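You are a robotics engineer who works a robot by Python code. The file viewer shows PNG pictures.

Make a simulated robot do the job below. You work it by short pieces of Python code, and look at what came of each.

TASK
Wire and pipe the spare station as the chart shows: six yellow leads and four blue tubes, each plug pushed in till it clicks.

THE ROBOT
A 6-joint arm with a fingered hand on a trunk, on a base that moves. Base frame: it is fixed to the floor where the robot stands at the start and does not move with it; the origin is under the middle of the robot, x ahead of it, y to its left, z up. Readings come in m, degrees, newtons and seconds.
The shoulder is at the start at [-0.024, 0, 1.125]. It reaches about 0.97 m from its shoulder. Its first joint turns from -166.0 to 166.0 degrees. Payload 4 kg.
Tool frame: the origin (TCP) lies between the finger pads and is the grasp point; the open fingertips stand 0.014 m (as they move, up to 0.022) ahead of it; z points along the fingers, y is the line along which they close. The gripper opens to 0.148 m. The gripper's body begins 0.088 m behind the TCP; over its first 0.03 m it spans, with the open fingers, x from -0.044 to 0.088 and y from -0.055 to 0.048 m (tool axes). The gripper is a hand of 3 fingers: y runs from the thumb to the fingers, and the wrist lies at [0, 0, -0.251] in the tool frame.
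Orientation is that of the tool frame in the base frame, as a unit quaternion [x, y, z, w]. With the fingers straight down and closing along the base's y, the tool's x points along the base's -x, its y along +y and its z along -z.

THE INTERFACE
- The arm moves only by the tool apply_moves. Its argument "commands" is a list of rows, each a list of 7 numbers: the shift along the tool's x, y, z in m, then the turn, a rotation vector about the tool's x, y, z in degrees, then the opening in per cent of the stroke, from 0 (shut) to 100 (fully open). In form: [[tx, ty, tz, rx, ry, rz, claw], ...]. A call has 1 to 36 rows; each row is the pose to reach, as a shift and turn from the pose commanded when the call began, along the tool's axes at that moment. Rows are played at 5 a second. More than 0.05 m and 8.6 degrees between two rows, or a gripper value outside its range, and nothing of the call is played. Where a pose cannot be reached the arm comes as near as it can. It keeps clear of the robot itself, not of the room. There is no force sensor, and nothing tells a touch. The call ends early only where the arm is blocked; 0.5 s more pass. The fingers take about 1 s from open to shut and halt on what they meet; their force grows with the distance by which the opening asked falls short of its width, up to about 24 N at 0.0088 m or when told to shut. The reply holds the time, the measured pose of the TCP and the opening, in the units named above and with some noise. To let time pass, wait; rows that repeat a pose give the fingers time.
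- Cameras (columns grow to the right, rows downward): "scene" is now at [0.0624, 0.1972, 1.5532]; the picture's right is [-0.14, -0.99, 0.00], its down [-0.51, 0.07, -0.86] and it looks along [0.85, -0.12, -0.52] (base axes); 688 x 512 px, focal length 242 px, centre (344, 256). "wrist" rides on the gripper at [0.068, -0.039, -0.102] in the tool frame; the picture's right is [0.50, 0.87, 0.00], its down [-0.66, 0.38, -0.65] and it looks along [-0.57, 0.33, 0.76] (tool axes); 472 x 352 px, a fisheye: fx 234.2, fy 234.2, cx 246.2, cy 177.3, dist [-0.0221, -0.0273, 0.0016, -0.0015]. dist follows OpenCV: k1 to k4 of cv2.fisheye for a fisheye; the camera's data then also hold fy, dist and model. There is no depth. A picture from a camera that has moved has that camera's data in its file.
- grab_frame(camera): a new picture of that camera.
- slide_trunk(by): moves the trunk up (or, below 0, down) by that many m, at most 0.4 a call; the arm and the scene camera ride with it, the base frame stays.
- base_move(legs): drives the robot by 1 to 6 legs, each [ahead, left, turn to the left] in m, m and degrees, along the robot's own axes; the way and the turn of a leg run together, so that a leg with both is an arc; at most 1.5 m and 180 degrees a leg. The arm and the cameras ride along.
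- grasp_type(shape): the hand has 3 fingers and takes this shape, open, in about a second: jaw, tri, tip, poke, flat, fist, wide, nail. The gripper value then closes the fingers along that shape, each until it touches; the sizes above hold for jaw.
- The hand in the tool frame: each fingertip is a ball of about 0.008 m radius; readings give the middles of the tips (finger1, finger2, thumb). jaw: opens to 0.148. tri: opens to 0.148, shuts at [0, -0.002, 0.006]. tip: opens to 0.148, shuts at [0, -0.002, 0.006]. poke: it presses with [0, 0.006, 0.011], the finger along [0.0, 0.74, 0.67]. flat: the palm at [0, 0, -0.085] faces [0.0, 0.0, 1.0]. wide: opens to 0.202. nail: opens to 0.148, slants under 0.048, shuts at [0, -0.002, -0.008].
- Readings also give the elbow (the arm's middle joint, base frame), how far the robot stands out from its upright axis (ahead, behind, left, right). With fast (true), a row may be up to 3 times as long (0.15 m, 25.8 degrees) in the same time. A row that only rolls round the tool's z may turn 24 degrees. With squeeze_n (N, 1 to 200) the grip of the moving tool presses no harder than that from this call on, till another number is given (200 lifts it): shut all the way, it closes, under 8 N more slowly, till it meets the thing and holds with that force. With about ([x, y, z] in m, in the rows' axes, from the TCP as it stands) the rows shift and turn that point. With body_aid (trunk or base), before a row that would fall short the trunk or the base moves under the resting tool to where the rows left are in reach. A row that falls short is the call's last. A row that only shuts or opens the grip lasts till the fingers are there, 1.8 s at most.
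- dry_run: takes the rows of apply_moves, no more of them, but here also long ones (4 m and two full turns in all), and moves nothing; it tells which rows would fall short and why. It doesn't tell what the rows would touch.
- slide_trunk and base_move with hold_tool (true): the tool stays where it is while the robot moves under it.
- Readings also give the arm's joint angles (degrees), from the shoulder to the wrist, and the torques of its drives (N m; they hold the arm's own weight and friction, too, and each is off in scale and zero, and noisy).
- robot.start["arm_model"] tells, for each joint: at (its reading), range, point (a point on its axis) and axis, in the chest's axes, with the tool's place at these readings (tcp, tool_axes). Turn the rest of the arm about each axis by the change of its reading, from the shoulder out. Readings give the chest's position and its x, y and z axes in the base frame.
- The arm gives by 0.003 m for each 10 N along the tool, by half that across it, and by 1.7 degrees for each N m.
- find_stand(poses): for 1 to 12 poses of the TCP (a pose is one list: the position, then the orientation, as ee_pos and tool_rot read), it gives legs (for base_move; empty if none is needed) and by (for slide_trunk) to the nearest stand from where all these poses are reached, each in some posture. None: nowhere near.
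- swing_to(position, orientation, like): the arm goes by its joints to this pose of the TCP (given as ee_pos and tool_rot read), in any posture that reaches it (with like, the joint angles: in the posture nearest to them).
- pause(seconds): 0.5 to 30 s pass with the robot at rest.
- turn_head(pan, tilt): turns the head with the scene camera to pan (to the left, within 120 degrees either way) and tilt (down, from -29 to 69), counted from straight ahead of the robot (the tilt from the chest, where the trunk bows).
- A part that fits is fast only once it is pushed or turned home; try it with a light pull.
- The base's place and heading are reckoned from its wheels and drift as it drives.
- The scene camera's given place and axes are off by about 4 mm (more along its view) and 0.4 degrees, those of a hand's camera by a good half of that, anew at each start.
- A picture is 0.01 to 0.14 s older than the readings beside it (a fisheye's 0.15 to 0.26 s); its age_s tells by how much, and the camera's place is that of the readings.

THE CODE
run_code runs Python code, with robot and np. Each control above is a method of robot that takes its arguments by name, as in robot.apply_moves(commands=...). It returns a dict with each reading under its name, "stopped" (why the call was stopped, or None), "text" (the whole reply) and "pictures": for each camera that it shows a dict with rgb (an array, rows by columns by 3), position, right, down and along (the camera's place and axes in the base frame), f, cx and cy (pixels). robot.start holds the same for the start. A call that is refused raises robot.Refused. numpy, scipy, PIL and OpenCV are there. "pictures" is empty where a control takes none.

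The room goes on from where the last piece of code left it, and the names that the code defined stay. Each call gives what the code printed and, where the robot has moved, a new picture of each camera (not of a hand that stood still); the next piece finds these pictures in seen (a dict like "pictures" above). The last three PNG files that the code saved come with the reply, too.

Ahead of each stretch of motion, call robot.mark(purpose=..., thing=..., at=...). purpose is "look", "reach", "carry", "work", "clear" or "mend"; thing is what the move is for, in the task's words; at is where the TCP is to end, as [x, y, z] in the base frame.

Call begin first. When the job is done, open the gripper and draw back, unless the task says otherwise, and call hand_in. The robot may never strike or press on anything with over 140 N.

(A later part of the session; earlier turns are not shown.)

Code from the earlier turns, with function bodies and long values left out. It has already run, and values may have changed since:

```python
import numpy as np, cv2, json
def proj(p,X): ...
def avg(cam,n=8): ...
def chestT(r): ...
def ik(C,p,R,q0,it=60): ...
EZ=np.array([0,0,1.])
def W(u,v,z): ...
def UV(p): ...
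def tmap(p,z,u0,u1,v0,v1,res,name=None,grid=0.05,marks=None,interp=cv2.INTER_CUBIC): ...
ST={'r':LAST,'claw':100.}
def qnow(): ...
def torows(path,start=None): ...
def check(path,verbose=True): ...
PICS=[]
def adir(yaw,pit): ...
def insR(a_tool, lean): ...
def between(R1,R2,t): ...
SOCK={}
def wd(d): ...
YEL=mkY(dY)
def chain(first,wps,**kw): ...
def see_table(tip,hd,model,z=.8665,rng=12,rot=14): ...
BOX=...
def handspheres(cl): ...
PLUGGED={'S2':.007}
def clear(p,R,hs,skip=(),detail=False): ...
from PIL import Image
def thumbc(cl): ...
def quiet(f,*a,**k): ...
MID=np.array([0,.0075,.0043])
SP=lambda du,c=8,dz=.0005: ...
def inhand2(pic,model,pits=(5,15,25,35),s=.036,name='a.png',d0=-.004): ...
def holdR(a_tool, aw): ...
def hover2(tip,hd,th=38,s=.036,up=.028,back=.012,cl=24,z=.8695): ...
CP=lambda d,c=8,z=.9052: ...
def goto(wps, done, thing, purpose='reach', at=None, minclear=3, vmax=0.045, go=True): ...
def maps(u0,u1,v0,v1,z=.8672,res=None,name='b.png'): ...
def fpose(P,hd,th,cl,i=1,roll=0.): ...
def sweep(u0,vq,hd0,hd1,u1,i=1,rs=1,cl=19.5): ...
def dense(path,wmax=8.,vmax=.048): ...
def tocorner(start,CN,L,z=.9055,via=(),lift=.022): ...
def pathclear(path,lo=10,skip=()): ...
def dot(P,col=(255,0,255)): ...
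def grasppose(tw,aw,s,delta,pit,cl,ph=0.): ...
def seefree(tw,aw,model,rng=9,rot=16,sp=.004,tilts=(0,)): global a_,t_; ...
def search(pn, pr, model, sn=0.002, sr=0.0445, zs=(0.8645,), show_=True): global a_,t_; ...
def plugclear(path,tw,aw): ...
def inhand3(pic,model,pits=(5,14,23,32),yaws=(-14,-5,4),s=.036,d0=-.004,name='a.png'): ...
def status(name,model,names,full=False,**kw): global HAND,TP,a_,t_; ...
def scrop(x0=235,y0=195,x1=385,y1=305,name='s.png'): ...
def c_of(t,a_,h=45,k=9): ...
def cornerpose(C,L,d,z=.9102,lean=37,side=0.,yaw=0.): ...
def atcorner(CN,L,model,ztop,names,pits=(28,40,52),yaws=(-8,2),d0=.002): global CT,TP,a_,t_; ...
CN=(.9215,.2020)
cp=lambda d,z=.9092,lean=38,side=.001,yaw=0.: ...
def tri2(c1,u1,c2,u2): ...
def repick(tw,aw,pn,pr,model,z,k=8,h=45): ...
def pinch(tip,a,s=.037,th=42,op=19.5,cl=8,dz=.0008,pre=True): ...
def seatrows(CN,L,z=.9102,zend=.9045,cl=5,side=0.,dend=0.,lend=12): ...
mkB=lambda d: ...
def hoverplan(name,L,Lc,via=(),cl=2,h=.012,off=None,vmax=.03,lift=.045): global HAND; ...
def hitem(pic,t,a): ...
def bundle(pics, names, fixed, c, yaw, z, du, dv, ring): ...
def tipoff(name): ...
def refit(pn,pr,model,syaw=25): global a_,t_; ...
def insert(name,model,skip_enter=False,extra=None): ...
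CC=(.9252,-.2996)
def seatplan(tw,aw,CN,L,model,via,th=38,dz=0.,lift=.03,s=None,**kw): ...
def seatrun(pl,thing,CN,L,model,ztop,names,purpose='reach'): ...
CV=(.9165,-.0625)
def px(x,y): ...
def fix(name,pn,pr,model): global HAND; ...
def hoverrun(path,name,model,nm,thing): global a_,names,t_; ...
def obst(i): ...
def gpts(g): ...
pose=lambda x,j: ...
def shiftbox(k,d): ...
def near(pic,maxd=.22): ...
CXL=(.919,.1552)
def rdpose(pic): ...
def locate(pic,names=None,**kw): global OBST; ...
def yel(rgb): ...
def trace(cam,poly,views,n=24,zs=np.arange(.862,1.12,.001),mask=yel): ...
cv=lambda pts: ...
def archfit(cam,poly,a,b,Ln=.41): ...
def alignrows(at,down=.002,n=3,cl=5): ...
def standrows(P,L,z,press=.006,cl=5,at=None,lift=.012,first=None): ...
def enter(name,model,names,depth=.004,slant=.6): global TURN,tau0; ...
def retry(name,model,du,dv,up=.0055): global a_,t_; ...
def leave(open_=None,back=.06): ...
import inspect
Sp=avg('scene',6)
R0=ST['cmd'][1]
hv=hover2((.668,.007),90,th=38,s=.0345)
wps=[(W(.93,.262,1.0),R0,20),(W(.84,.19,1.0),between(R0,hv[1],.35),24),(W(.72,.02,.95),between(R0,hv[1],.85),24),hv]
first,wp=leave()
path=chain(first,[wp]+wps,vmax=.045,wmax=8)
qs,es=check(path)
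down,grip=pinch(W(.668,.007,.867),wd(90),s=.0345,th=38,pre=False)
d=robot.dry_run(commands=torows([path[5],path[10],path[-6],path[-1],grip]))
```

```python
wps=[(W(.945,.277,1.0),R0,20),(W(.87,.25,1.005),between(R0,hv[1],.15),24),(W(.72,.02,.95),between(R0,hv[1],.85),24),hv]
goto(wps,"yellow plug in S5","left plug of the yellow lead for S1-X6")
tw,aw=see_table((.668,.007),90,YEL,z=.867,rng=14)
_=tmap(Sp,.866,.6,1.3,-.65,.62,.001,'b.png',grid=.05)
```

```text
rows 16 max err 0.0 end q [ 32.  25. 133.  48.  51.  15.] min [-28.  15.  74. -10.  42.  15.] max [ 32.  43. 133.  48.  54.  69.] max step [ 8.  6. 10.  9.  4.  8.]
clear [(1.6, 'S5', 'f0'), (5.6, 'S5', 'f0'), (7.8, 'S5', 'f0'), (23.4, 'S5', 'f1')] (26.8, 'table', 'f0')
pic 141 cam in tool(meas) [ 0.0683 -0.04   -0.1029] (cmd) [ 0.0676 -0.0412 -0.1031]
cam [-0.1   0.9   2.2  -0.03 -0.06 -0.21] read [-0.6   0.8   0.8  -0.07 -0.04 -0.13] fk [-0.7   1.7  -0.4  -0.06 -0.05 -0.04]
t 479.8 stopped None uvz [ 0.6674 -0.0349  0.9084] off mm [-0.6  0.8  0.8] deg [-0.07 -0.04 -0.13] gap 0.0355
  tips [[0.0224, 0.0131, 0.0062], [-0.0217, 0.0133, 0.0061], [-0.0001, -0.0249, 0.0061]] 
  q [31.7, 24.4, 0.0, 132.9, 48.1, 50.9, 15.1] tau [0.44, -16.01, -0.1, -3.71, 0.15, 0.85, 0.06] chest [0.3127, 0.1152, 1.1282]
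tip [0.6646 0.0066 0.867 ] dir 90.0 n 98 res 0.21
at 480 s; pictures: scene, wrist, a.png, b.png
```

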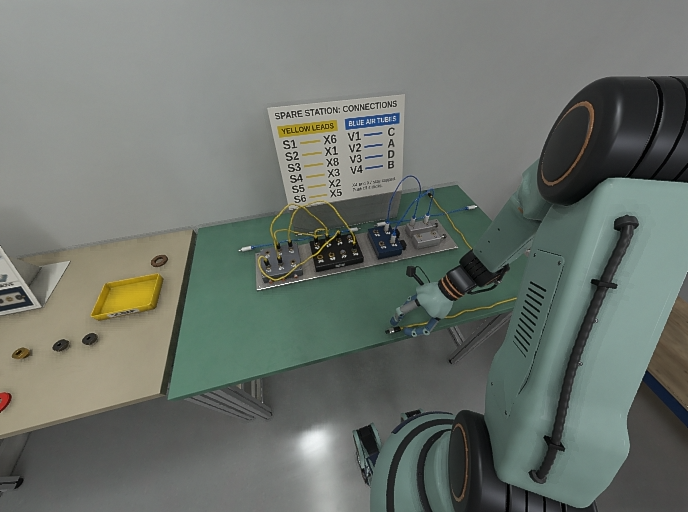

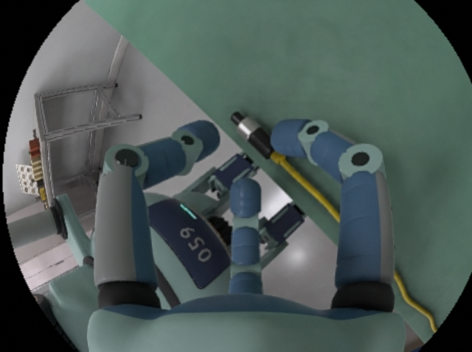

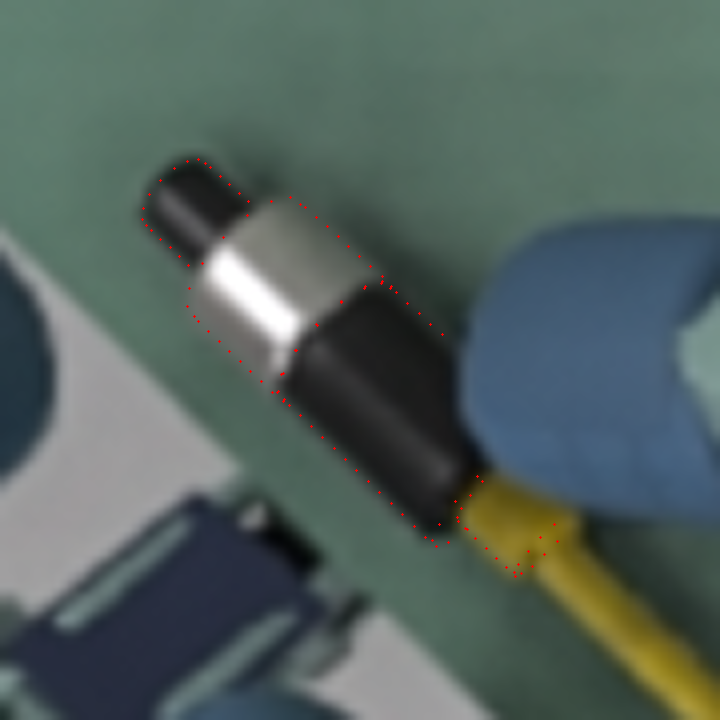

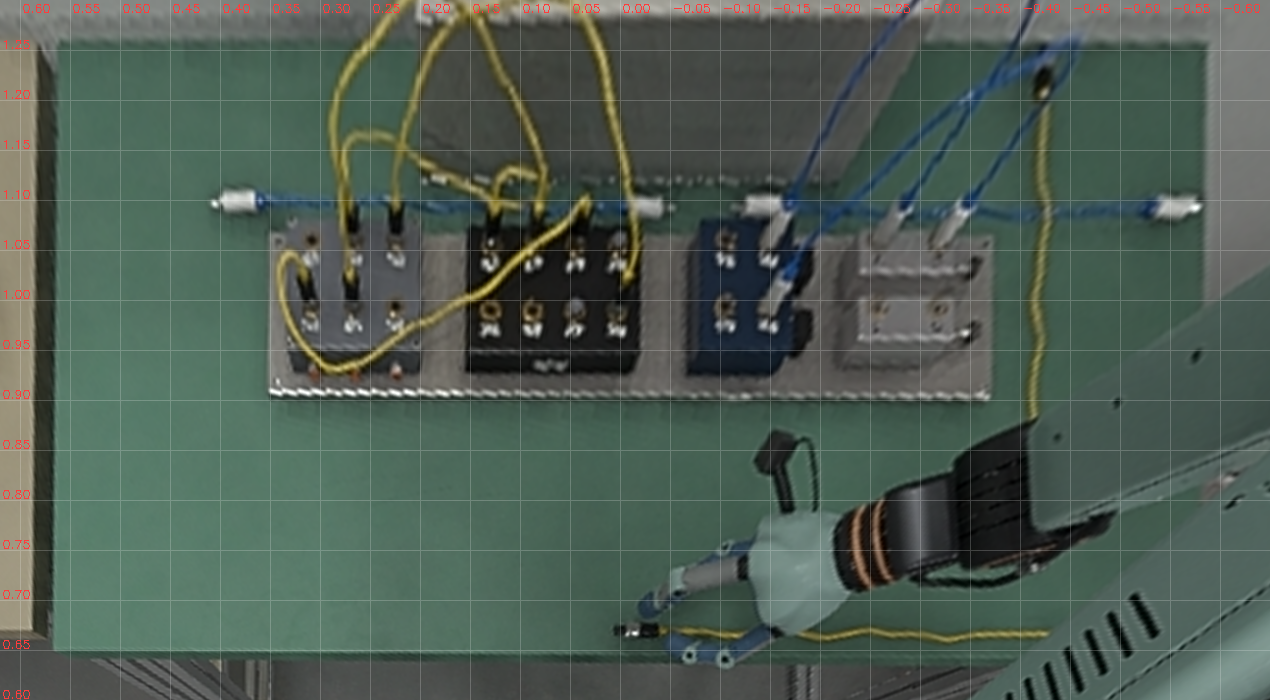

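```python
pl=seatplan(tw,aw,CXL,135,YEL,via=[(.72,.03,.915,.25),(.82,.14,.925,.7)],th=38,dz=-.0028,s=.0345)
seatrun(pl,"left plug of the yellow lead for S1-X6",CXL,135,YEL,.897,None)
```

```text
rows 30 max err 0.0 end q [-21.  36.  93. -21.  41.  82.] min [-36.  15.  93. -69.  20.  10.] max [ 31.  39. 135.  53.  50. 134.] max step [ 8.  5.  6. 22.  6. 23.]
down [(14.8, 'table', 'f0'), (5.1, 'table', 'f0'), (1.6, 'table', 'f0'), (-1.0, 'table', 'f0'), (0.2, 'table', 'f0')]
carry (14.4, 'S', 'f0')
slip [(7.4, 'X', 'f0'), (5.6, 'X', 'f0'), (3.5, 'X', 'f0'), (1.8, 'X', 'f0'), (1.5, 'X', 'f0'), (1.1, 'X', 'f0'), (0.8, 'X', 'f0'), (0.4, 'X', 'f0')]
pic 142 cam in tool(meas) [ 0.068  -0.0398 -0.1021] (cmd) [ 0.0686 -0.0406 -0.1034]
cam [-0.3   2.2   0.7   0.36 -0.11  0.13] read [ 0.1   1.7   0.6   0.38 -0.11  0.14] fk [ 0.6   1.5   0.7   0.31 -0.07  0.24]
481.0 [[0.0177, 0.01, 0.005], [-0.0173, 0.009, 0.0049], [-0.0003, -0.0199, 0.006]] [1.09, -15.75, -0.1, -1.88, 0.06, 0.56, 0.03]
489.8 [[0.014, 0.006, 0.0045], [-0.0113, 0.0043, 0.0042], [-0.0002, -0.0125, 0.004]] [1.41, -22.05, -0.01, -6.77, -0.68, 1.29, 0.1]
491.8 [[0.0131, 0.0058, 0.004], [-0.0114, 0.0065, 0.0057], [0.0006, -0.0173, 0.0059]] [0.57, -22.67, 0.03, -8.25, -0.28, -0.34, 0.03]
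t 492.4 stopped None uvz [0.9133 0.1628 0.9049] off mm [0.1 1.7 0.6] deg [ 0.38 -0.11  0.14] gap 0.019
  tips [[0.0131, 0.0058, 0.004], [-0.0114, 0.0065, 0.0057], [0.0006, -0.0173, 0.0059]] 
  q [-21.6, 35.9, 0.0, 93.3, -21.0, 40.5, 81.6] tau [0.07, -23.08, -0.15, -8.99, -0.33, -0.3, 0.02] chest [0.314, 0.1146, 1.1297]
[4.91, 4.88, 4.59, 4.44, 4.33]
in hand: tip [ 4.3 -8.6 33.9] yaw,pitch [ 7.4 10. ] pinch s 31.4 side -0.2 delta -9.4 n 62 res 0.28
pnp: true-cmd mm [ 2.36  2.59 -0.11] deg [ 0.33 -0.09  0.29] dr 0.10 {'S3': (19, 0.3), 'S6': (36, 0.09)}
tip [0.9176 0.1666 0.8675] dir [ 0.12  0.07 -0.99] apex at s 29.9, axis out 10.0 side -3.1 nut side -5.8 out 9.3
at 492 s; pictures: scene, wrist, a.png, b.png
```

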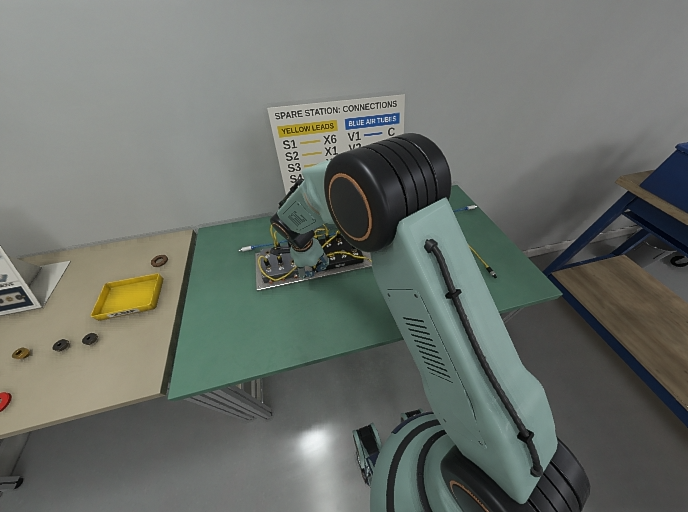

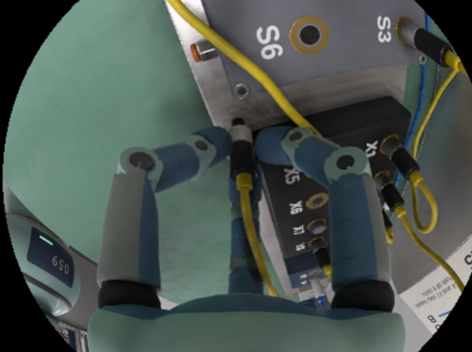

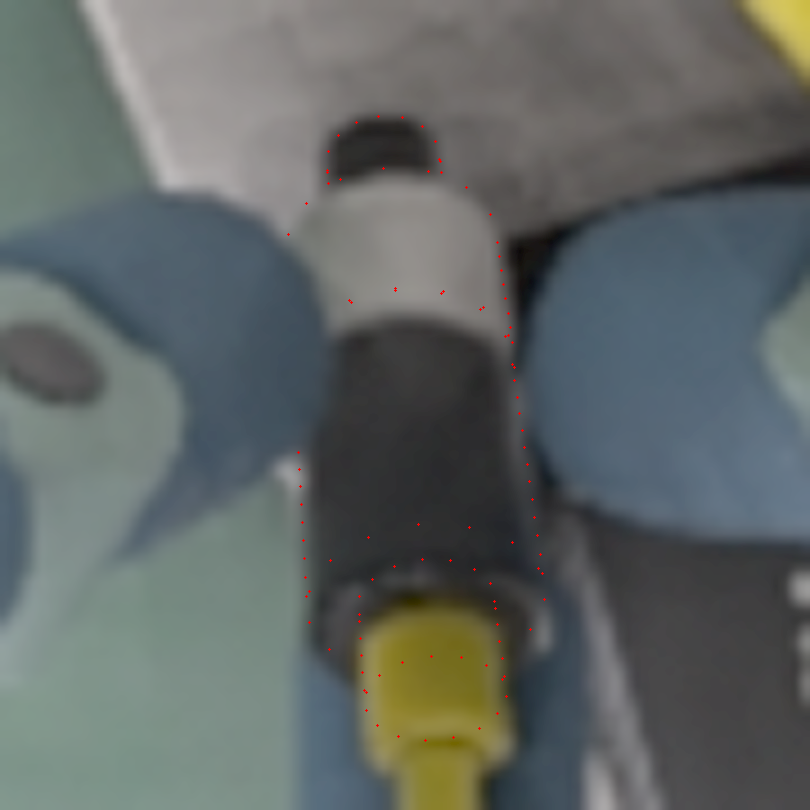

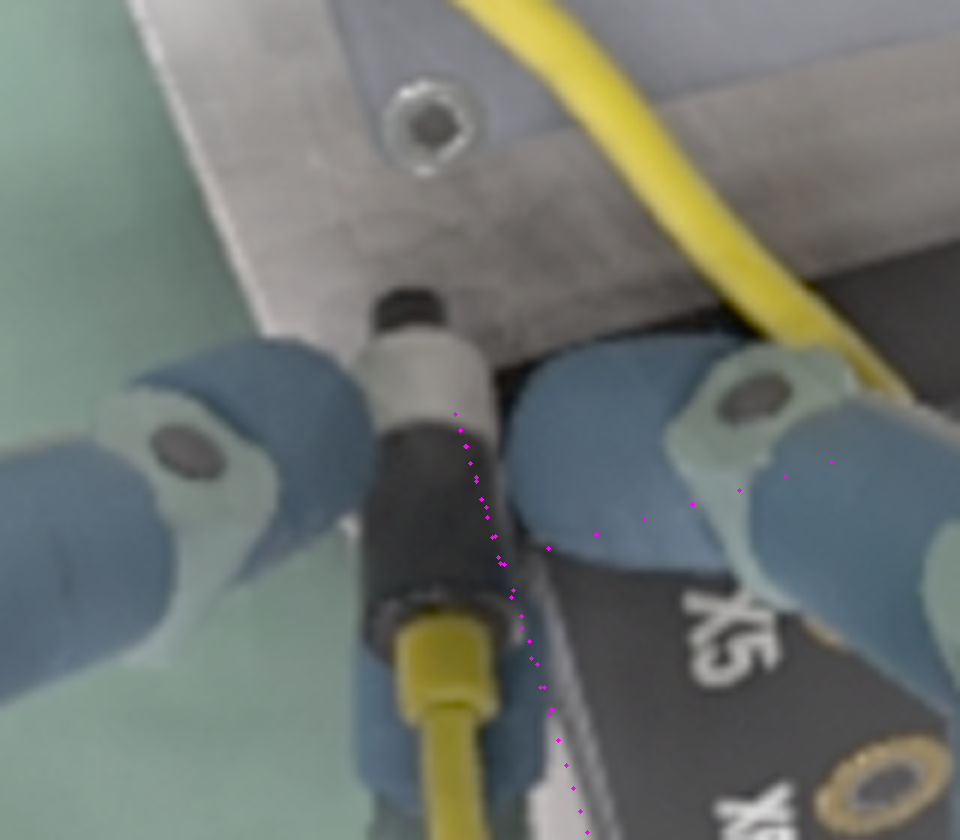

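```python
for L in (75,85,95,105,120):
    print('L',L)
    try: path=hoverplan('S1',L,135,via=[(.885,.20,.975,.15),(.895,.295,1.015,.5),(.965,.337,1.015,.9)],off=W(.0015,.002,0)+EZ*.001,h=.012)
    except AssertionError: print('unreachable')
```

```text
L 75
rows 17 max err 0.0403 end q [-26.  67.  22.  -4.  92. 131.] min [-33.  30.  12. -21.  41.  81.] max [-22.  67.  93.  -4. 103. 131.] max step [ 3. 16. 33.  2. 18.  7.]
clear (13.6, 'S2', 'f0') hover (13.6, 'S2', 'f0') seated [(8.8, 'S', 'f2'), (13.0, 'S2', 'f0'), (15.9, 'S4', 'f1'), (29.3, 'S5', 'f1')]
nose [[0.916, 0.163, 0.884], [0.902, 0.182, 0.926], [0.892, 0.23, 0.952], [0.897, 0.283, 0.975], [0.933, 0.316, 0.979], [0.978, 0.328, 0.968], [1.014, 0.306, 0.936], [1.021, 0.302, 0.913]]
unreachable
L 85
rows 17 max err 0.0394 end q [-26.  68.  20.  -6.  93. 122.] min [-33.  30.  12. -21.  41.  81.] max [-22.  68.  93.  -6. 102. 122.] max step [ 3. 17. 35.  2. 18.  6.]
clear (16.4, 'S2', 'f0') hover (16.4, 'S2', 'f0') seated [(8.8, 'S', 'f2'), (16.8, 'S2', 'f0'), (19.3, 'S4', 'f1'), (26.1, 'S5', 'f1')]
nose [[0.916, 0.163, 0.883], [0.903, 0.18, 0.925], [0.891, 0.227, 0.951], [0.896, 0.279, 0.973], [0.932, 0.316, 0.979], [0.979, 0.328, 0.967], [1.014, 0.306, 0.936], [1.021, 0.302, 0.913]]
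unreachable
L 95
rows 17 max err 0.0364 end q [-27.  67.  22.  -7.  91. 112.] min [-34.  30.  22. -21.  41.  81.] max [-22.  67.  93.  -7.  97. 113.] max step [ 3. 13. 27.  2. 14.  5.]
clear (18.7, 'S2', 'f1') hover (18.7, 'S2', 'f1') seated [(8.8, 'S', 'f2'), (16.7, 'S2', 'f1'), (23.9, 'S4', 'f1'), (24.7, 'S5', 'f1')]
nose [[0.916, 0.163, 0.883], [0.903, 0.18, 0.925], [0.891, 0.227, 0.951], [0.896, 0.279, 0.973], [0.932, 0.316, 0.979], [0.979, 0.328, 0.967], [1.014, 0.306, 0.936], [1.021, 0.302, 0.913]]
unreachable
L 105
rows 17 max err 0.0303 end q [-27.  65.  27.  -9.  87. 103.] min [-34.  30.  27. -21.  41.  81.] max [-22.  65.  93.  -9.  94. 104.] max step [ 3. 12. 23.  2. 12.  4.]
clear (15.2, 'S2', 'f1') hover (15.2, 'S2', 'f1') seated [(8.8, 'S', 'f2'), (12.0, 'S2', 'f1'), (25.5, 'S5', 'f1'), (28.5, 'S4', 'f1')]
nose [[0.916, 0.163, 0.883], [0.903, 0.18, 0.925], [0.892, 0.227, 0.951], [0.896, 0.279, 0.973], [0.932, 0.316, 0.979], [0.979, 0.328, 0.967], [1.014, 0.306, 0.936], [1.021, 0.302, 0.913]]
unreachable
L 120
rows 17 max err 0.0276 end q [-28.  75.   6. -11.  97.  87.] min [-34.  30.   6. -21.  41.  81.] max [-22.  75.  93. -11. 102.  92.] max step [ 3. 14. 27.  1. 13.  3.]
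clear (9.6, 'S2', 'f1') hover (9.6, 'S2', 'f1') seated [(5.1, 'S2', 'f1'), (8.8, 'S', 'f2'), (30.2, 'S5', 'f1'), (35.4, 'S4', 'f1')]
nose [[0.916, 0.163, 0.883], [0.903, 0.18, 0.925], [0.892, 0.227, 0.951], [0.896, 0.279, 0.973], [0.932, 0.316, 0.979], [0.979, 0.328, 0.967], [1.014, 0.306, 0.936], [1.021, 0.302, 0.913]]
unreachable
at 492 s; pictures: none, as the robot has not moved
```

```python
r=ST['r']; print({k:v for k,v in r.items() if k not in('pictures','text')})
print(UV(np.array(r['chest position'])) if 'chest position' in r else '')
for L in (135,150,180,195,205,215):
    print('L',L)
    try: path=hoverplan('S1',L,135,via=[(.885,.20,.975,.15),(.895,.295,1.015,.5),(.955,.332,1.012,.9)],off=W(.0015,.002,0)+EZ*.001,h=.012)
    except AssertionError: print('unreachable')
```

```text
{'stopped': None, 'time_s': 492.4, 'ee_pos': [0.8017, 0.4667, 0.9049], 'tool_rot': [0.838, 0.536, 0.058, 0.085], 'finger_gap': 0.019, 'shape': 'jaw', 'fingertips': [[0.0131, 0.0058, 0.004], [-0.0114, 0.0065, 0.0057], [0.0006, -0.0173, 0.0059]], 'joint angles': [-21.6, 35.9, 0.0, 93.3, -21.0, 40.5, 81.6], 'joint torques': [0.07, -23.08, -0.15, -8.99, -0.33, -0.3, 0.02], 'elbow': [0.5647, 0.3024, 1.3727], 'trunk travel left (down, up)': [-0.275, 0.042], 'robot x, y, heading': [0.3652, 0.1373, 20.0], 'stands out': [0.579, 0.278, 0.351, 0.26], 'chest position': [0.314, 0.1146, 1.1297], 'chest axes': [[0.9318, 0.3381, -0.1321], [-0.3411, 0.94, -0.0001], [0.1241, 0.0452, 0.9912]], 'head pan, tilt': [-15.0, 50.0]}
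[ 3.34258996e-01 -2.88942810e-04  1.12970000e+00]
L 135
rows 16 max err 0.0187 end q [-28.  69.  19. -12.  89.  74.] min [-34.  30.  12. -21.  41.  74.] max [-22.  69.  93. -12.  96.  85.] max step [ 3. 11. 20.  1.  8.  4.]
clear (4.5, 'S2', 'f1') hover (4.5, 'S2', 'f1') seated [(-0.7, 'S2', 'f1'), (8.8, 'S', 'f2'), (28.7, 'S4', 'f2'), (33.5, 'S3', 'f1')]
nose [[0.916, 0.163, 0.884], [0.901, 0.183, 0.927], [0.892, 0.234, 0.954], [0.898, 0.289, 0.977], [0.944, 0.324, 0.977], [0.993, 0.314, 0.95], [1.02, 0.302, 0.922]]
unreachable
L 150
rows 16 max err 0.0092 end q [-29.  74.   7. -13.  93.  58.] min [-34.  29.   7. -21.  41.  58.] max [-22.  74.  93. -13.  94.  82.] max step [ 3. 11. 20.  1.  9.  5.]
clear (1.8, 'S2', 'f1') hover (1.8, 'S2', 'f1') seated [(-5.8, 'S2', 'f1'), (8.8, 'S', 'f2'), (19.6, 'S4', 'f2'), (30.2, 'S3', 'f1')]
nose [[0.916, 0.163, 0.884], [0.901, 0.183, 0.927], [0.892, 0.234, 0.954], [0.898, 0.289, 0.977], [0.944, 0.324, 0.977], [0.993, 0.314, 0.95], [1.02, 0.302, 0.922]]
unreachable
L 180
rows 16 max err 0.0 end q [-28.  61.  34. -13.  75.  31.] min [-34.  29.  34. -21.  41.  31.] max [-22.  61.  94. -13.  76.  82.] max step [ 3.  6. 11.  1.  5.  9.]
clear (6.9, 'S2', 'f1') hover (6.9, 'S2', 'f1') seated [(-1.4, 'S4', 'f2'), (3.7, 'S2', 'f1'), (8.8, 'S', 'f2'), (30.1, 'S5', 'f2')]
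nose [[0.916, 0.163, 0.884], [0.901, 0.183, 0.927], [0.892, 0.234, 0.954], [0.899, 0.289, 0.977], [0.944, 0.324, 0.977], [0.993, 0.315, 0.95], [1.02, 0.302, 0.922]]
L 195
rows 17 max err 0.0 end q [-28.  58.  41. -12.  69.  17.] min [-34.  28.  41. -21.  41.  16.] max [-22.  58.  94. -12.  70.  82.] max step [3. 4. 8. 1. 3. 9.]
clear (12.7, 'S2', 'f1') hover (12.7, 'S2', 'f1') seated [(1.0, 'S4', 'f2'), (8.8, 'S', 'f2'), (10.4, 'S2', 'f1'), (17.8, 'S5', 'f2')]
nose [[0.916, 0.163, 0.883], [0.902, 0.182, 0.926], [0.892, 0.231, 0.952], [0.897, 0.284, 0.974], [0.929, 0.315, 0.978], [0.972, 0.324, 0.965], [1.013, 0.306, 0.936], [1.021, 0.302, 0.913]]
L 205
rows 18 max err 0.0 end q [-28.  56.  44. -11.  66.   6.] min [-34.  28.  44. -21.  41.   6.] max [-22.  56.  94. -11.  68.  82.] max step [3. 4. 6. 1. 3. 9.]
clear (16.5, 'S2', 'f1') hover (16.5, 'S2', 'f1') seated [(8.0, 'S4', 'f2'), (8.8, 'S', 'f2'), (11.3, 'S5', 'f2'), (15.2, 'S2', 'f1')]
nose [[0.916, 0.163, 0.883], [0.903, 0.18, 0.925], [0.892, 0.227, 0.951], [0.896, 0.278, 0.972], [0.92, 0.309, 0.978], [0.952, 0.328, 0.976], [0.996, 0.314, 0.949], [1.02, 0.302, 0.921]]
L 215
rows 18 max err 0.0 end q [-27.  55.  46.  -9.  64.  -5.] min [-34.  28.  46. -21.  41.  -5.] max [-22.  55.  94.  -9.  65.  82.] max step [3. 4. 6. 1. 3. 9.]
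clear (16.9, 'S2', 'f2') hover (16.9, 'S2', 'f2') seated [(7.9, 'S5', 'f2'), (8.8, 'S', 'f2'), (16.4, 'S4', 'f2'), (16.6, 'S2', 'f2')]
nose [[0.916, 0.163, 0.884], [0.902, 0.182, 0.927], [0.892, 0.232, 0.953], [0.897, 0.285, 0.975], [0.921, 0.31, 0.978], [0.95, 0.328, 0.976], [0.994, 0.314, 0.95], [1.02, 0.302, 0.922]]
at 492 s; pictures: none, as the robot has not moved
```

```python
s0=robot.start['pictures']['scene']
im=s0['rgb'].copy()
k=3
big=np.ascontiguousarray(cv2.resize(im[200:512,60:480],None,fx=k,fy=k,interpolation=cv2.INTER_CUBIC))
for u in np.arange(.4,1.3,.1):
    for v in np.arange(-.6,.61,.1):
        q=proj(s0,W(u,v,0)); 
        if u<.95: cv2.circle(big,(int((q[0]-60+.5)*k),int((q[1]-200+.5)*k)),2,(255,0,255) if abs(v)>.01 else (255,0,0),-1)
Image.fromarray(big).save('a.png')
print({k:v for k,v in robot.start.items() if k in('stands out','chest position','robot x, y, heading','trunk travel left (down, up)')})
w=PICS[141]['W']; Image.fromarray(cv2.resize(np.clip(w['rgb'],0,255).astype(np.uint8),None,fx=2.5,fy=2.5,interpolation=cv2.INTER_CUBIC)).save('b.png')
print(PICS[141]['r']['stands out'])
```

```text
{'trunk travel left (down, up)': [-0.275, 0.042], 'robot x, y, heading': [0.0016, 0.0016, 0.3], 'stands out': [0.428, 0.278, 0.347, 0.26], 'chest position': [-0.0551, 0.0011, 1.1285]}
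[0.375, 0.278, 0.351, 0.26]
at 492 s; pictures: a.png, b.png
```

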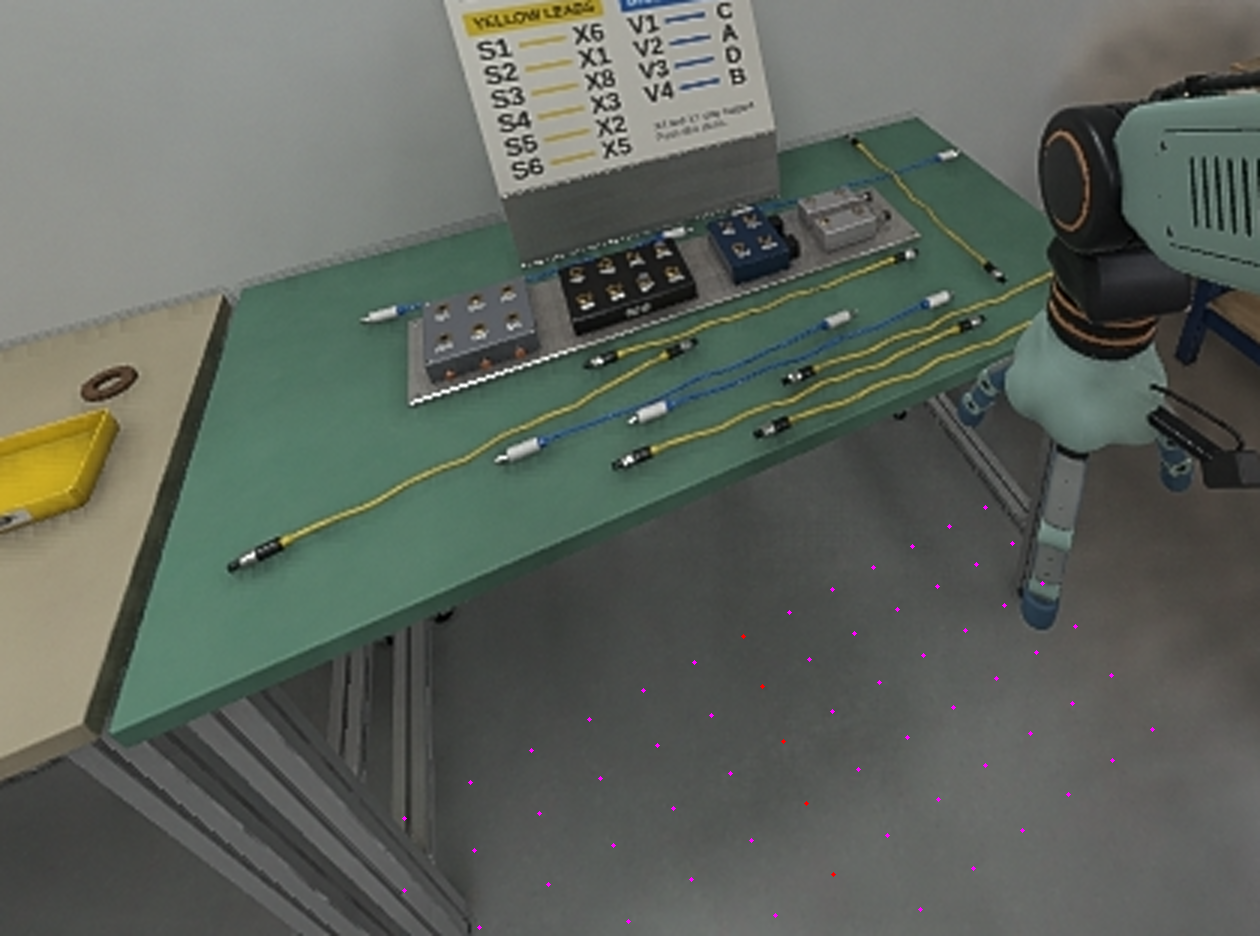

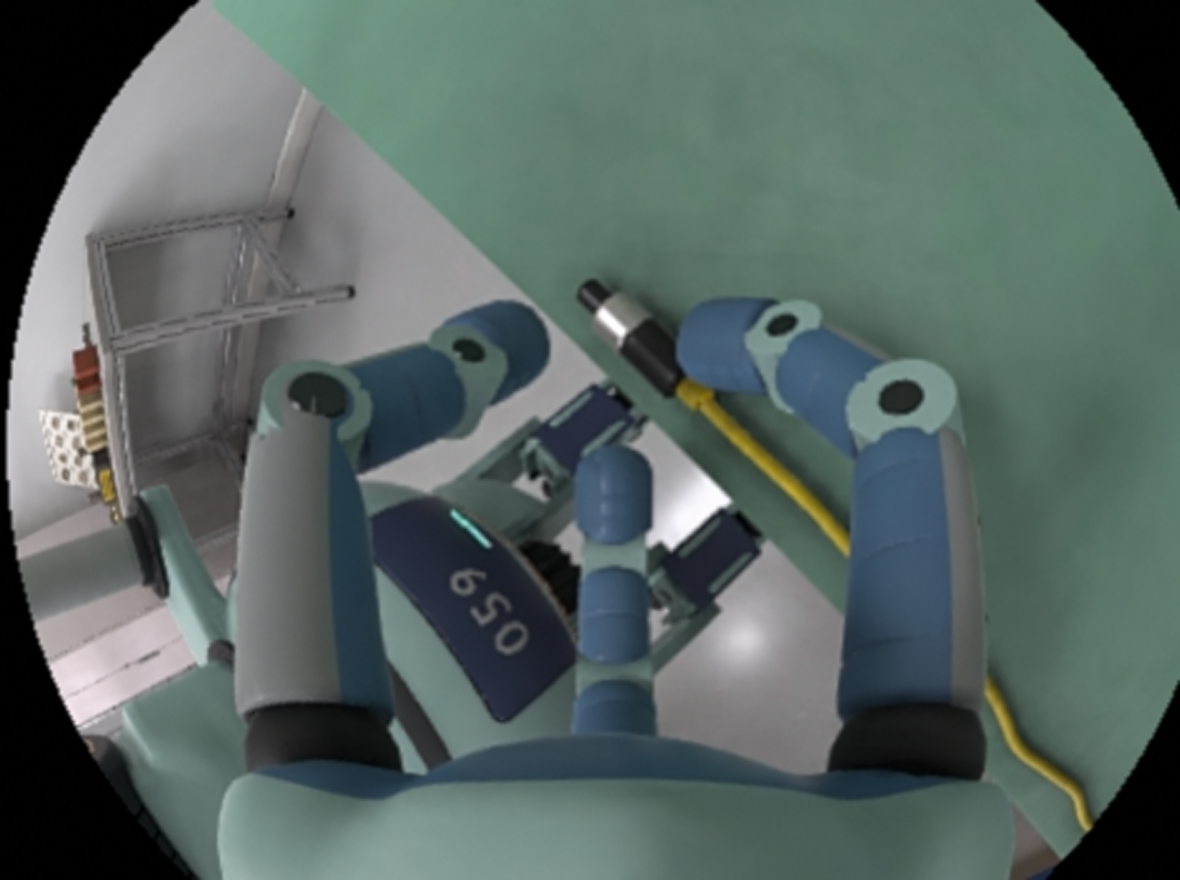

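```python
S=PICS[141]['S']; w=PICS[141]['W']
k=5; big=np.ascontiguousarray(cv2.resize(np.clip(S['rgb'],0,255).astype(np.uint8)[340:512,320:560],None,fx=k,fy=k,interpolation=cv2.INTER_CUBIC))
wb=np.ascontiguousarray(cv2.resize(np.clip(w['rgb'],0,255).astype(np.uint8),None,fx=2.5,fy=2.5,interpolation=cv2.INTER_CUBIC))
for z,col in((.95,(255,0,0)),(.86,(255,0,255)),(.75,(255,255,0))):
    for rad in(.10,.15):
        for an in np.radians(np.arange(-120,121,10)):
            P=W(.37+rad*np.cos(an),rad*np.sin(an),z); q=proj(S,P); cv2.circle(big,(int((q[0]-320+.5)*k),int((q[1]-340+.5)*k)),3 if rad>.12 else 2,col,-1)
            q=proj(w,P); cv2.circle(wb,(int((q[0]+.5)*2.5),int((q[1]+.5)*2.5)),3 if rad>.12 else 2,col,-1)
Image.fromarray(big).save('a.png'); Image.fromarray(wb).save('b.png'); print(UV(np.array(S['position'])),UV(np.array(w['position'])))
```

```text
[0.43592226 0.18964134 1.5251    ] [ 0.73556128 -0.06674811  1.0142    ]
at 492 s; pictures: a.png, b.png
```

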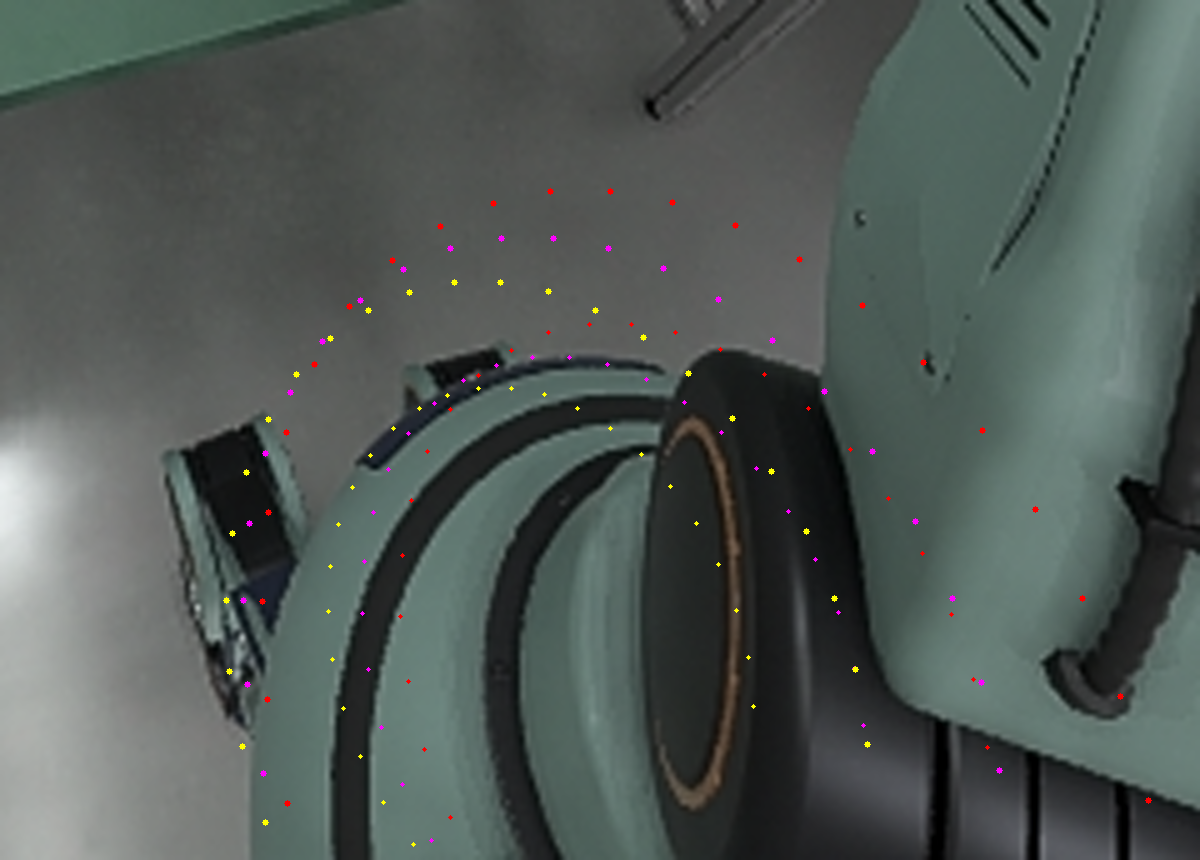

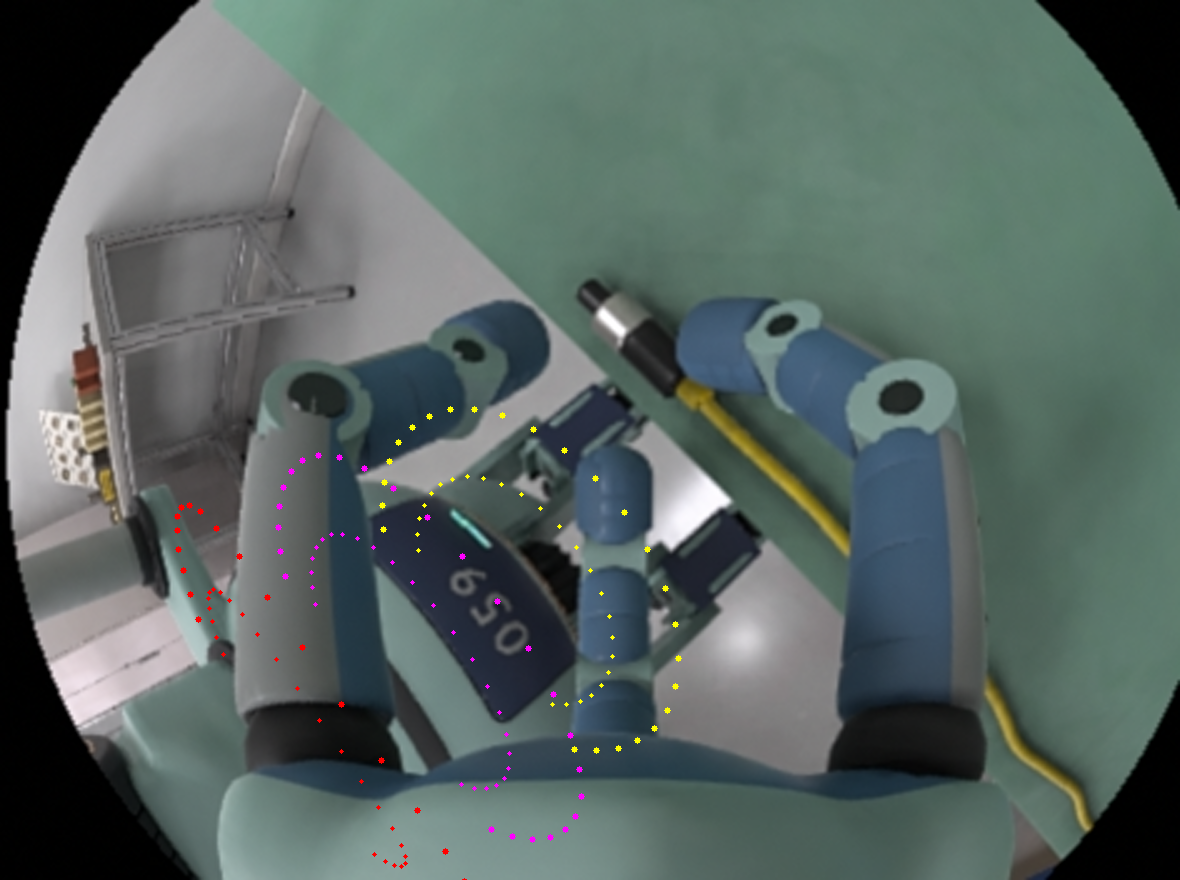

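```python
P0=dict(PLUGGED)
def cornerclear(C,L,dz,extra):
    PLUGGED.clear(); PLUGGED.update(P0); PLUGGED.update({k:.0075 for k in extra})
    pre,touch,slip=seatrows(C,L,z=.9102+dz,zend=.9045+dz); out={}
    for p,R,c in pre+touch+slip:
        for d,k,l in clear(p,R,handspheres(10.5),skip=tuple(BOX.keys()),detail=True):
            if d<out.get(k,(99,))[0]: out[k]=(d,l)
    PLUGGED.clear(); PLUGGED.update(P0)
    return sorted([(v[0],k,v[1]) for k,v in out.items()])[:4]
print('CXL',cornerclear(CXL,135,-.0028,['S1']))
print('CXL+X6',cornerclear(CXL,135,-.0028,['S1','X6']))
print('CXL+X6+S6',cornerclear(CXL,135,-.0028,['S1','X6','S6']))
print('CXL+X5',cornerclear(CXL,135,-.0028,['S1','X5']))
print('CN',cornerclear(CN,225,0,['S1','X6','X5']))
print('CV',cornerclear(CV,135,.001,[]))
print('CV+V1',cornerclear(CV,135,.001,['V1']))
print('CV+V3',cornerclear(CV,135,.001,['V3']))
print('CC',cornerclear(CC,225,.002,[]))
print('CC+C',cornerclear(CC,225,.002,['C']))
print('CC+D',cornerclear(CC,225,.002,['D']))
print('cylFL',cornerclear((.926,-.2117),135,.002,['D']),cornerclear((.926,-.2117),135,.002,[]))
print('XFR',cornerclear((.9185,-.009),225,-.002,[]))
```

```text
CXL [(41.4, 'S5', 'cam'), (46.2, 'S4', 'cam'), (64.3, 'S3', 'f0'), (64.9, 'X1', 'f0')]
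CXL+X6 [(41.4, 'S5', 'cam'), (46.2, 'S4', 'cam'), (48.7, 'X6', 'f1'), (64.3, 'S3', 'f0')]
CXL+X6+S6 [(21.4, 'S6', 'f0'), (41.4, 'S5', 'cam'), (46.2, 'S4', 'cam'), (48.7, 'X6', 'f1')]
CXL+X5 [(21.9, 'X5', 'f0'), (41.4, 'S5', 'cam'), (46.2, 'S4', 'cam'), (64.3, 'S3', 'f0')]
CN [(18.3, 'X5', 'f1'), (46.9, 'X6', 'f1'), (49.2, 'S5', 'f0'), (62.8, 'X1', 'f1')]
CV [(27.9, 'X8', 'f0'), (50.6, 'V4', 'f1'), (93.0, 'V2', 'f0'), (95.8, 'X3', 'cam')]
CV+V1 [(27.9, 'X8', 'f0'), (50.6, 'V4', 'f1'), (66.0, 'V1', 'f0'), (93.0, 'V2', 'f0')]
CV+V3 [(24.3, 'V3', 'f0'), (27.9, 'X8', 'f0'), (50.6, 'V4', 'f1'), (93.0, 'V2', 'f0')]
CC [(53.9, 'B', 'f1'), (94.1, 'A', 'f1')]
CC+C [(49.4, 'C', 'f0'), (53.9, 'B', 'f1'), (94.1, 'A', 'f1')]
CC+D [(14.5, 'D', 'f1'), (53.9, 'B', 'f1'), (94.1, 'A', 'f1')]
cylFL [(26.6, 'V4', 'f0'), (48.1, 'D', 'f1'), (53.9, 'A', 'f0'), (67.7, 'V2', 'f0')] [(26.6, 'V4', 'f0'), (53.9, 'A', 'f0'), (67.7, 'V2', 'f0'), (85.4, 'X8', 'cam')]
XFR [(24.5, 'X8', 'f1'), (53.3, 'V4', 'f1'), (93.2, 'X3', 'f1'), (94.2, 'V2', 'f1')]
at 492 s; pictures: none, as the robot has not moved
```

```python
r0=ST['r']
poses={}
poses['B3L']=pinch(W(1.097,.408,.8685),wd(90),s=.038,th=38,pre=False)[1]
poses['B4R']=pinch(W(1.091,-.58,.8685),wd(270),s=.038,th=38,pre=False)[1]
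poses['B4Rh']=hover2((1.091,-.58),270,s=.038)
a7=adir(np.radians(-2),np.radians(7))
for n,L in(('S1',90),('V1',90),('V3',90),('C',195),('D',200),('X5',100),('S6',130)):
    R=insR(a7,L); poses[n]=(SOCK[n]+EZ*.05,R,5)
poses['fr']=pinch(W(.72,-.1,.867),wd(240),th=38,pre=False)[1]
poses['fr2']=pinch(W(.72,0,.867),wd(110),th=38,pre=False)[1]
poses['Y6']=pinch(W(.745,-.412,.867),wd(180),th=38,pre=False)[1]
poses['CC']=(*cornerpose(CC,225,-.024,.914,42),5); poses['CV']=(*cornerpose(CV,135,-.024,.914,42),5); poses['CXL']=(*cornerpose(CXL,135,-.024,.914,42),5)
for du,dv in((.10,-.08),(.12,-.08),(.12,-.11),(.10,-.13)):
    rr=dict(r0); rr['chest position']=list(np.array(r0['chest position'])+W(du,dv,0)); C=chestT(rr); print(du,dv)
    for n,(p,R,c) in poses.items():
        q=qnow(); p0,R0=ST['cmd']
        for t in np.linspace(0,1,12)[1:]: q,e=ik(C,p0+(p-p0)*t,between(R0,R,t),q)
        print('  ',n,np.round(q),round(e,4))
PLUGGED['S1']=.0075; print(clear(*poses['B3L'][:2],handspheres(19),detail=True)); del PLUGGED['S1']
```

```text
0.1 -0.08
   B3L [-25.  68.  40.  39.  54.  94.] 0.0
   B4R [ 26.  68.  41. -39.  54. -95.] 0.0
   B4Rh [ 25.  63.  45. -39.  54. -95.] 0.0
   S1 [-38.  56.  46. -12.  75. 131.] 0.0
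   V1 [ -3.  30.  93. -10.  48.  99.] 0.0
   V3 [ -3.  23. 107. -11.  42. 101.] 0.0
   C [ 20.  24. 105.  13.  40. -44.] 0.0
   D [ 26.  27. 100.  14.  44. -56.] 0.0
   X5 [-28.  31.  95. -14.  49. 117.] 0.0
   S6 [-35.  35.  87. -15.  50.  94.] 0.0
   fr [-22.  30. 129. -33.  51.  -8.] 0.0
   fr2 [ 16.  28. 137.  48.  45.   8.] 0.0
   Y6 [ 35.  47.  87. -18.  72. -26.] 0.0
   CC [ 48.  37. 109.  64.  55. 172.] 0.2324
   CV [-27.  25. 134. -93.  43. 159.] 0.0
   CXL [-50.  38. 107. -62.  57. 143.] 0.0
0.12 -0.08
   B3L [-26.  63.  50.  42.  50.  91.] 0.0
   B4R [ 27.  63.  50. -41.  49. -91.] 0.0
   B4Rh [ 26.  59.  54. -41.  50. -91.] 0.0
   S1 [-39.  52.  54. -12.  72. 133.] 0.0
   V1 [ -3.  28.  98. -10.  46. 100.] 0.0
   V3 [ -3.  20. 111. -12.  40. 102.] 0.0
   C [ 21.  22. 109.  14.  38. -46.] 0.0
   D [ 27.  25. 104.  15.  42. -58.] 0.0
   X5 [-29.  28.  99. -15.  47. 119.] 0.0
   S6 [-37.  33.  91. -15.  48.  96.] 0.0
   fr [-23.  29. 132. -33.  49.  -6.] 0.0
   fr2 [ 17.  27. 140.  49.  44.   5.] 0.0
   Y6 [ 36.  46.  91. -19.  70. -26.] 0.0
   CC [-130.  -84.  147.  -80.  115.   -8.] 0.5762
   CV [-29.  24. 138. -94.  44. 162.] 0.0
   CXL [-52.  37. 109. -62.  57. 146.] 0.0
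0.12 -0.11
   B3L [-28.  67.  43.  39.  51.  96.] 0.0
   B4R [ 25.  60.  56. -44.  48. -87.] 0.0
   B4Rh [ 24.  57.  59. -43.  50. -87.] 0.0
   S1 [-41.  57.  44. -12.  76. 134.] 0.0
   V1 [ -6.  28.  97. -11.  47. 103.] 0.0
   V3 [ -7.  21. 111. -13.  41. 106.] 0.0
   C [ 17.  21. 111.  13.  37. -42.] 0.0
   D [ 24.  23. 107.  15.  40. -55.] 0.0
   X5 [-32.  30.  96. -15.  49. 121.] 0.0
   S6 [-39.  35.  87. -15.  51.  98.] 0.0
   fr [-28.  30. 130. -29.  51.  -6.] 0.0
   fr2 [ 12.  26. 141.  54.  42.   5.] 0.0
   Y6 [ 34.  44.  95. -18.  68. -23.] 0.0
   CC [-132.  -84.  147.  -79.  115.   -2.] 0.555
   CV [-33.  25. 135. -88.  45. 160.] 0.0
   CXL [-54.  39. 104. -59.  59. 143.] 0.0
0.1 -0.13
   B3L [-29.  81.  12.  33.  64. 108.] 0.0007
   B4R [ 22.  62.  52. -42.  52. -87.] 0.0
   B4Rh [ 22.  59.  55. -42.  53. -87.] 0.0
   S1 [-41.  70.  16. -12.  91. 131.] 0.0
   V1 [ -8.  31.  92. -11.  49. 105.] 0.0
   V3 [ -9.  23. 106. -12.  43. 108.] 0.0
   C [ 14.  22. 108.  11.  38. -38.] 0.0
   D [ 21.  25. 104.  13.  41. -51.] 0.0
   X5 [-32.  34.  89. -14.  52. 121.] 0.0
   S6 [-39.  39.  79. -14.  55.  97.] 0.0
   fr [-29.  32. 125. -27.  54.  -7.] 0.0
   fr2 [  8.  27. 139.  55.  43.   9.] 0.0
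   Y6 [ 31.  44.  94. -16.  70. -22.] 0.0
   CC [  72.  -58.  147. -164.   18.  172.] 0.9383
   CV [-34.  27. 130. -84.  45. 155.] 0.0
   CXL [-54.  42.  98. -58.  61. 140.] 0.0
[(-3.1, 'plate', 'f1'), (-3.0, 'S', 'f1'), (-1.1, 'slot', 'f1'), (-0.3, 'table', 'f0')]
at 492 s; pictures: none, as the robot has not moved
```

```python
def standq(du,dv,seq,q0=None,n=10):
    rr=dict(r0); rr['chest position']=list(np.array(r0['chest position'])+W(du,dv,0)); C=chestT(rr)
    Rv=insR(a7,180); p0,R0=W(.9,-.05,1.0),Rv; q,e=ik(C,p0,R0,np.array([0,25,100,0,45,0.])); out=[]
    for p,R,c in seq:
        for t in np.linspace(0,1,n)[1:]: q,e=ik(C,p0+(p-p0)*t,between(R0,R,t),q)
        p0,R0=p,R; out.append((np.round(q).tolist(),round(e,4)))
    return out
for du,dv in((0,0),(.05,.05),(.07,.03),(.07,-.17),(.09,-.12),(.05,-.24)):
    print(du,dv)
    for n in('B3L','B4R','S1','CC','CV','CXL'): print('  ',n,standq(du,dv,[poses[n]])[0])
```

```text
0 0
   B3L ([-17.0, 77.0, 20.0, 35.0, 67.0, 96.0], np.float64(0.0417))
   B4R ([28.0, 86.0, 2.0, -28.0, 66.0, -113.0], np.float64(0.0969))
   S1 ([-28.0, 74.0, 7.0, -11.0, 93.0, 117.0], np.float64(0.0128))
   CC ([46.0, 50.0, 78.0, 56.0, 63.0, -125.0], np.float64(0.0))
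   CV ([-11.0, 29.0, 121.0, -97.0, 35.0, 146.0], np.float64(0.0))
   CXL ([-36.0, 38.0, 103.0, -68.0, 50.0, 134.0], np.float64(0.0))
0.05 0.05
   B3L ([-14.0, 68.0, 38.0, 40.0, 63.0, 86.0], np.float64(0.0))
   B4R ([33.0, 78.0, 19.0, -29.0, 56.0, -112.0], np.float64(0.0823))
   S1 ([-26.0, 49.0, 58.0, -11.0, 68.0, 120.0], np.float64(0.0))
   CC ([53.0, 52.0, 76.0, 53.0, 68.0, -128.0], np.float64(0.0))
   CV ([-5.0, 25.0, 132.0, -113.0, 34.0, 158.0], np.float64(0.0))
   CXL ([-34.0, 32.0, 117.0, -76.0, 47.0, 145.0], np.float64(0.0))
0.07 0.03
   B3L ([-16.0, 64.0, 47.0, 42.0, 58.0, 84.0], np.float64(0.0))
   B4R ([33.0, 76.0, 23.0, -31.0, 55.0, -110.0], np.float64(0.0554))
   S1 ([-29.0, 47.0, 61.0, -12.0, 67.0, 123.0], np.float64(0.0))
   CC ([53.0, 48.0, 84.0, 54.0, 65.0, -132.0], np.float64(0.0))
   CV ([-8.0, 24.0, 135.0, -112.0, 36.0, 161.0], np.float64(0.0))
   CXL ([-38.0, 32.0, 118.0, -74.0, 49.0, 146.0], np.float64(0.0))
0.07 -0.17
   B3L ([-31.0, 86.0, 2.0, 29.0, 66.0, 114.0], np.float64(0.0447))
   B4R ([18.0, 65.0, 45.0, -41.0, 57.0, -87.0], np.float64(0.0))
   S1 ([-42.0, 68.0, 23.0, -11.0, 86.0, 132.0], np.float64(0.0448))
   CC ([38.0, 32.0, 117.0, 74.0, 49.0, -145.0], np.float64(0.0))
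   CV ([-36.0, 31.0, 121.0, -77.0, 47.0, 148.0], np.float64(0.0))
   CXL ([-54.0, 47.0, 86.0, -55.0, 65.0, 133.0], np.float64(0.0))
0.09 -0.12
   B3L ([-28.0, 79.0, 17.0, 34.0, 62.0, 105.0], np.float64(0.0048))
   B4R ([23.0, 65.0, 45.0, -41.0, 54.0, -90.0], np.float64(0.0))
   S1 ([-40.0, 72.0, 12.0, -12.0, 93.0, 129.0], np.float64(0.0006))
   CC ([44.0, 34.0, 113.0, 68.0, 52.0, -145.0], np.float64(0.0))
   CV ([-32.0, 27.0, 129.0, -85.0, 45.0, 154.0], np.float64(0.0))
   CXL ([-52.0, 41.0, 98.0, -58.0, 60.0, 139.0], np.float64(0.0))
0.05 -0.24
   B3L ([-34.0, 84.0, 6.0, 26.0, 61.0, 118.0], np.float64(0.0975))
   B4R ([12.0, 65.0, 44.0, -41.0, 61.0, -82.0], np.float64(0.0))
   S1 ([-45.0, 78.0, 2.0, -11.0, 95.0, 133.0], np.float64(0.1009))
   CC ([28.0, 30.0, 121.0, 83.0, 44.0, -147.0], np.float64(0.0))
   CV ([-42.0, 36.0, 109.0, -68.0, 52.0, 141.0], np.float64(0.0))
   CXL ([-56.0, 57.0, 65.0, -50.0, 73.0, 125.0], np.float64(0.0))
at 492 s; pictures: none, as the robot has not moved
```

```python
a_=adir(np.radians(3),np.radians(10)); t_=MID+np.array([0,-.0085,0])+a_*.031
path=hoverplan('S1',205,135,via=[(.885,.20,.975,.15),(.895,.295,1.015,.45),(.965,.335,1.012,.85)],off=W(.001,.0015,0)+EZ*.001,h=.012)
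hoverrun(path,'S1',YEL,None,"left plug of the yellow lead to S1")
```

```text
rows 17 max err 0.0 end q [-26.  56.  44.  -6.  66.   3.] min [-34.  28.  44. -21.  41.   3.] max [-22.  56.  94.  -6.  68.  82.] max step [ 3.  5.  8.  2.  3. 10.]
clear (17.1, 'S2', 'f1') hover (17.1, 'S2', 'f1') seated [(9.0, 'S', 'f2'), (10.1, 'S5', 'f2'), (10.7, 'S4', 'f2'), (14.8, 'S2', 'f1')]
nose [[0.915, 0.162, 0.883], [0.9, 0.182, 0.927], [0.892, 0.233, 0.953], [0.898, 0.287, 0.976], [0.933, 0.316, 0.978], [0.975, 0.329, 0.968], [1.014, 0.307, 0.936], [1.021, 0.302, 0.913]]
pic 143 cam in tool(meas) [ 0.0676 -0.0393 -0.1021] (cmd) [ 0.0686 -0.0386 -0.1033]
cam [-0.2   0.9   1.3   0.03  0.15 -0.05] read [-0.2   0.7   1.2  -0.12  0.08 -0.23] fk [-0.3   0.7   2.   -0.01  0.07 -0.01]
t 496.8 stopped None uvz [1.0203 0.3031 0.9504] off mm [-0.2  0.7  1.2] deg [-0.12  0.08 -0.23] gap 0.017
  tips [[0.0112, 0.007, 0.0044], [-0.0098, 0.0064, 0.0038], [0.0002, -0.0154, 0.0046]] 
  q [-26.4, 56.1, 0.0, 43.7, -6.4, 66.6, 3.2] tau [-2.04, -28.59, 0.11, -10.64, -0.02, -0.15, 0.03] chest [0.3142, 0.1146, 1.1297]
pnp: true-cmd mm [-0.75  0.82  1.2 ] deg [ 0.14  0.04 -0.06] dr -0.02 {'S1': (26, 0.19), 'S4': (16, 0.17), 'S5': (12, 0.77), 'S6': (18, 0.19)}
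[5.6, 5.29, 5.28, 5.23, 4.86]
in hand: tip [ 4.  -6.3 31.5] yaw,pitch [6.5 8.7] pinch s 29.3 side -0.3 delta -8.6 n 76 res 0.14
tip-socket mm [-4.62  0.13 14.17] dir [-0.057  0.055 -0.997]
at 497 s; pictures: scene, wrist, a.png, b.png
```

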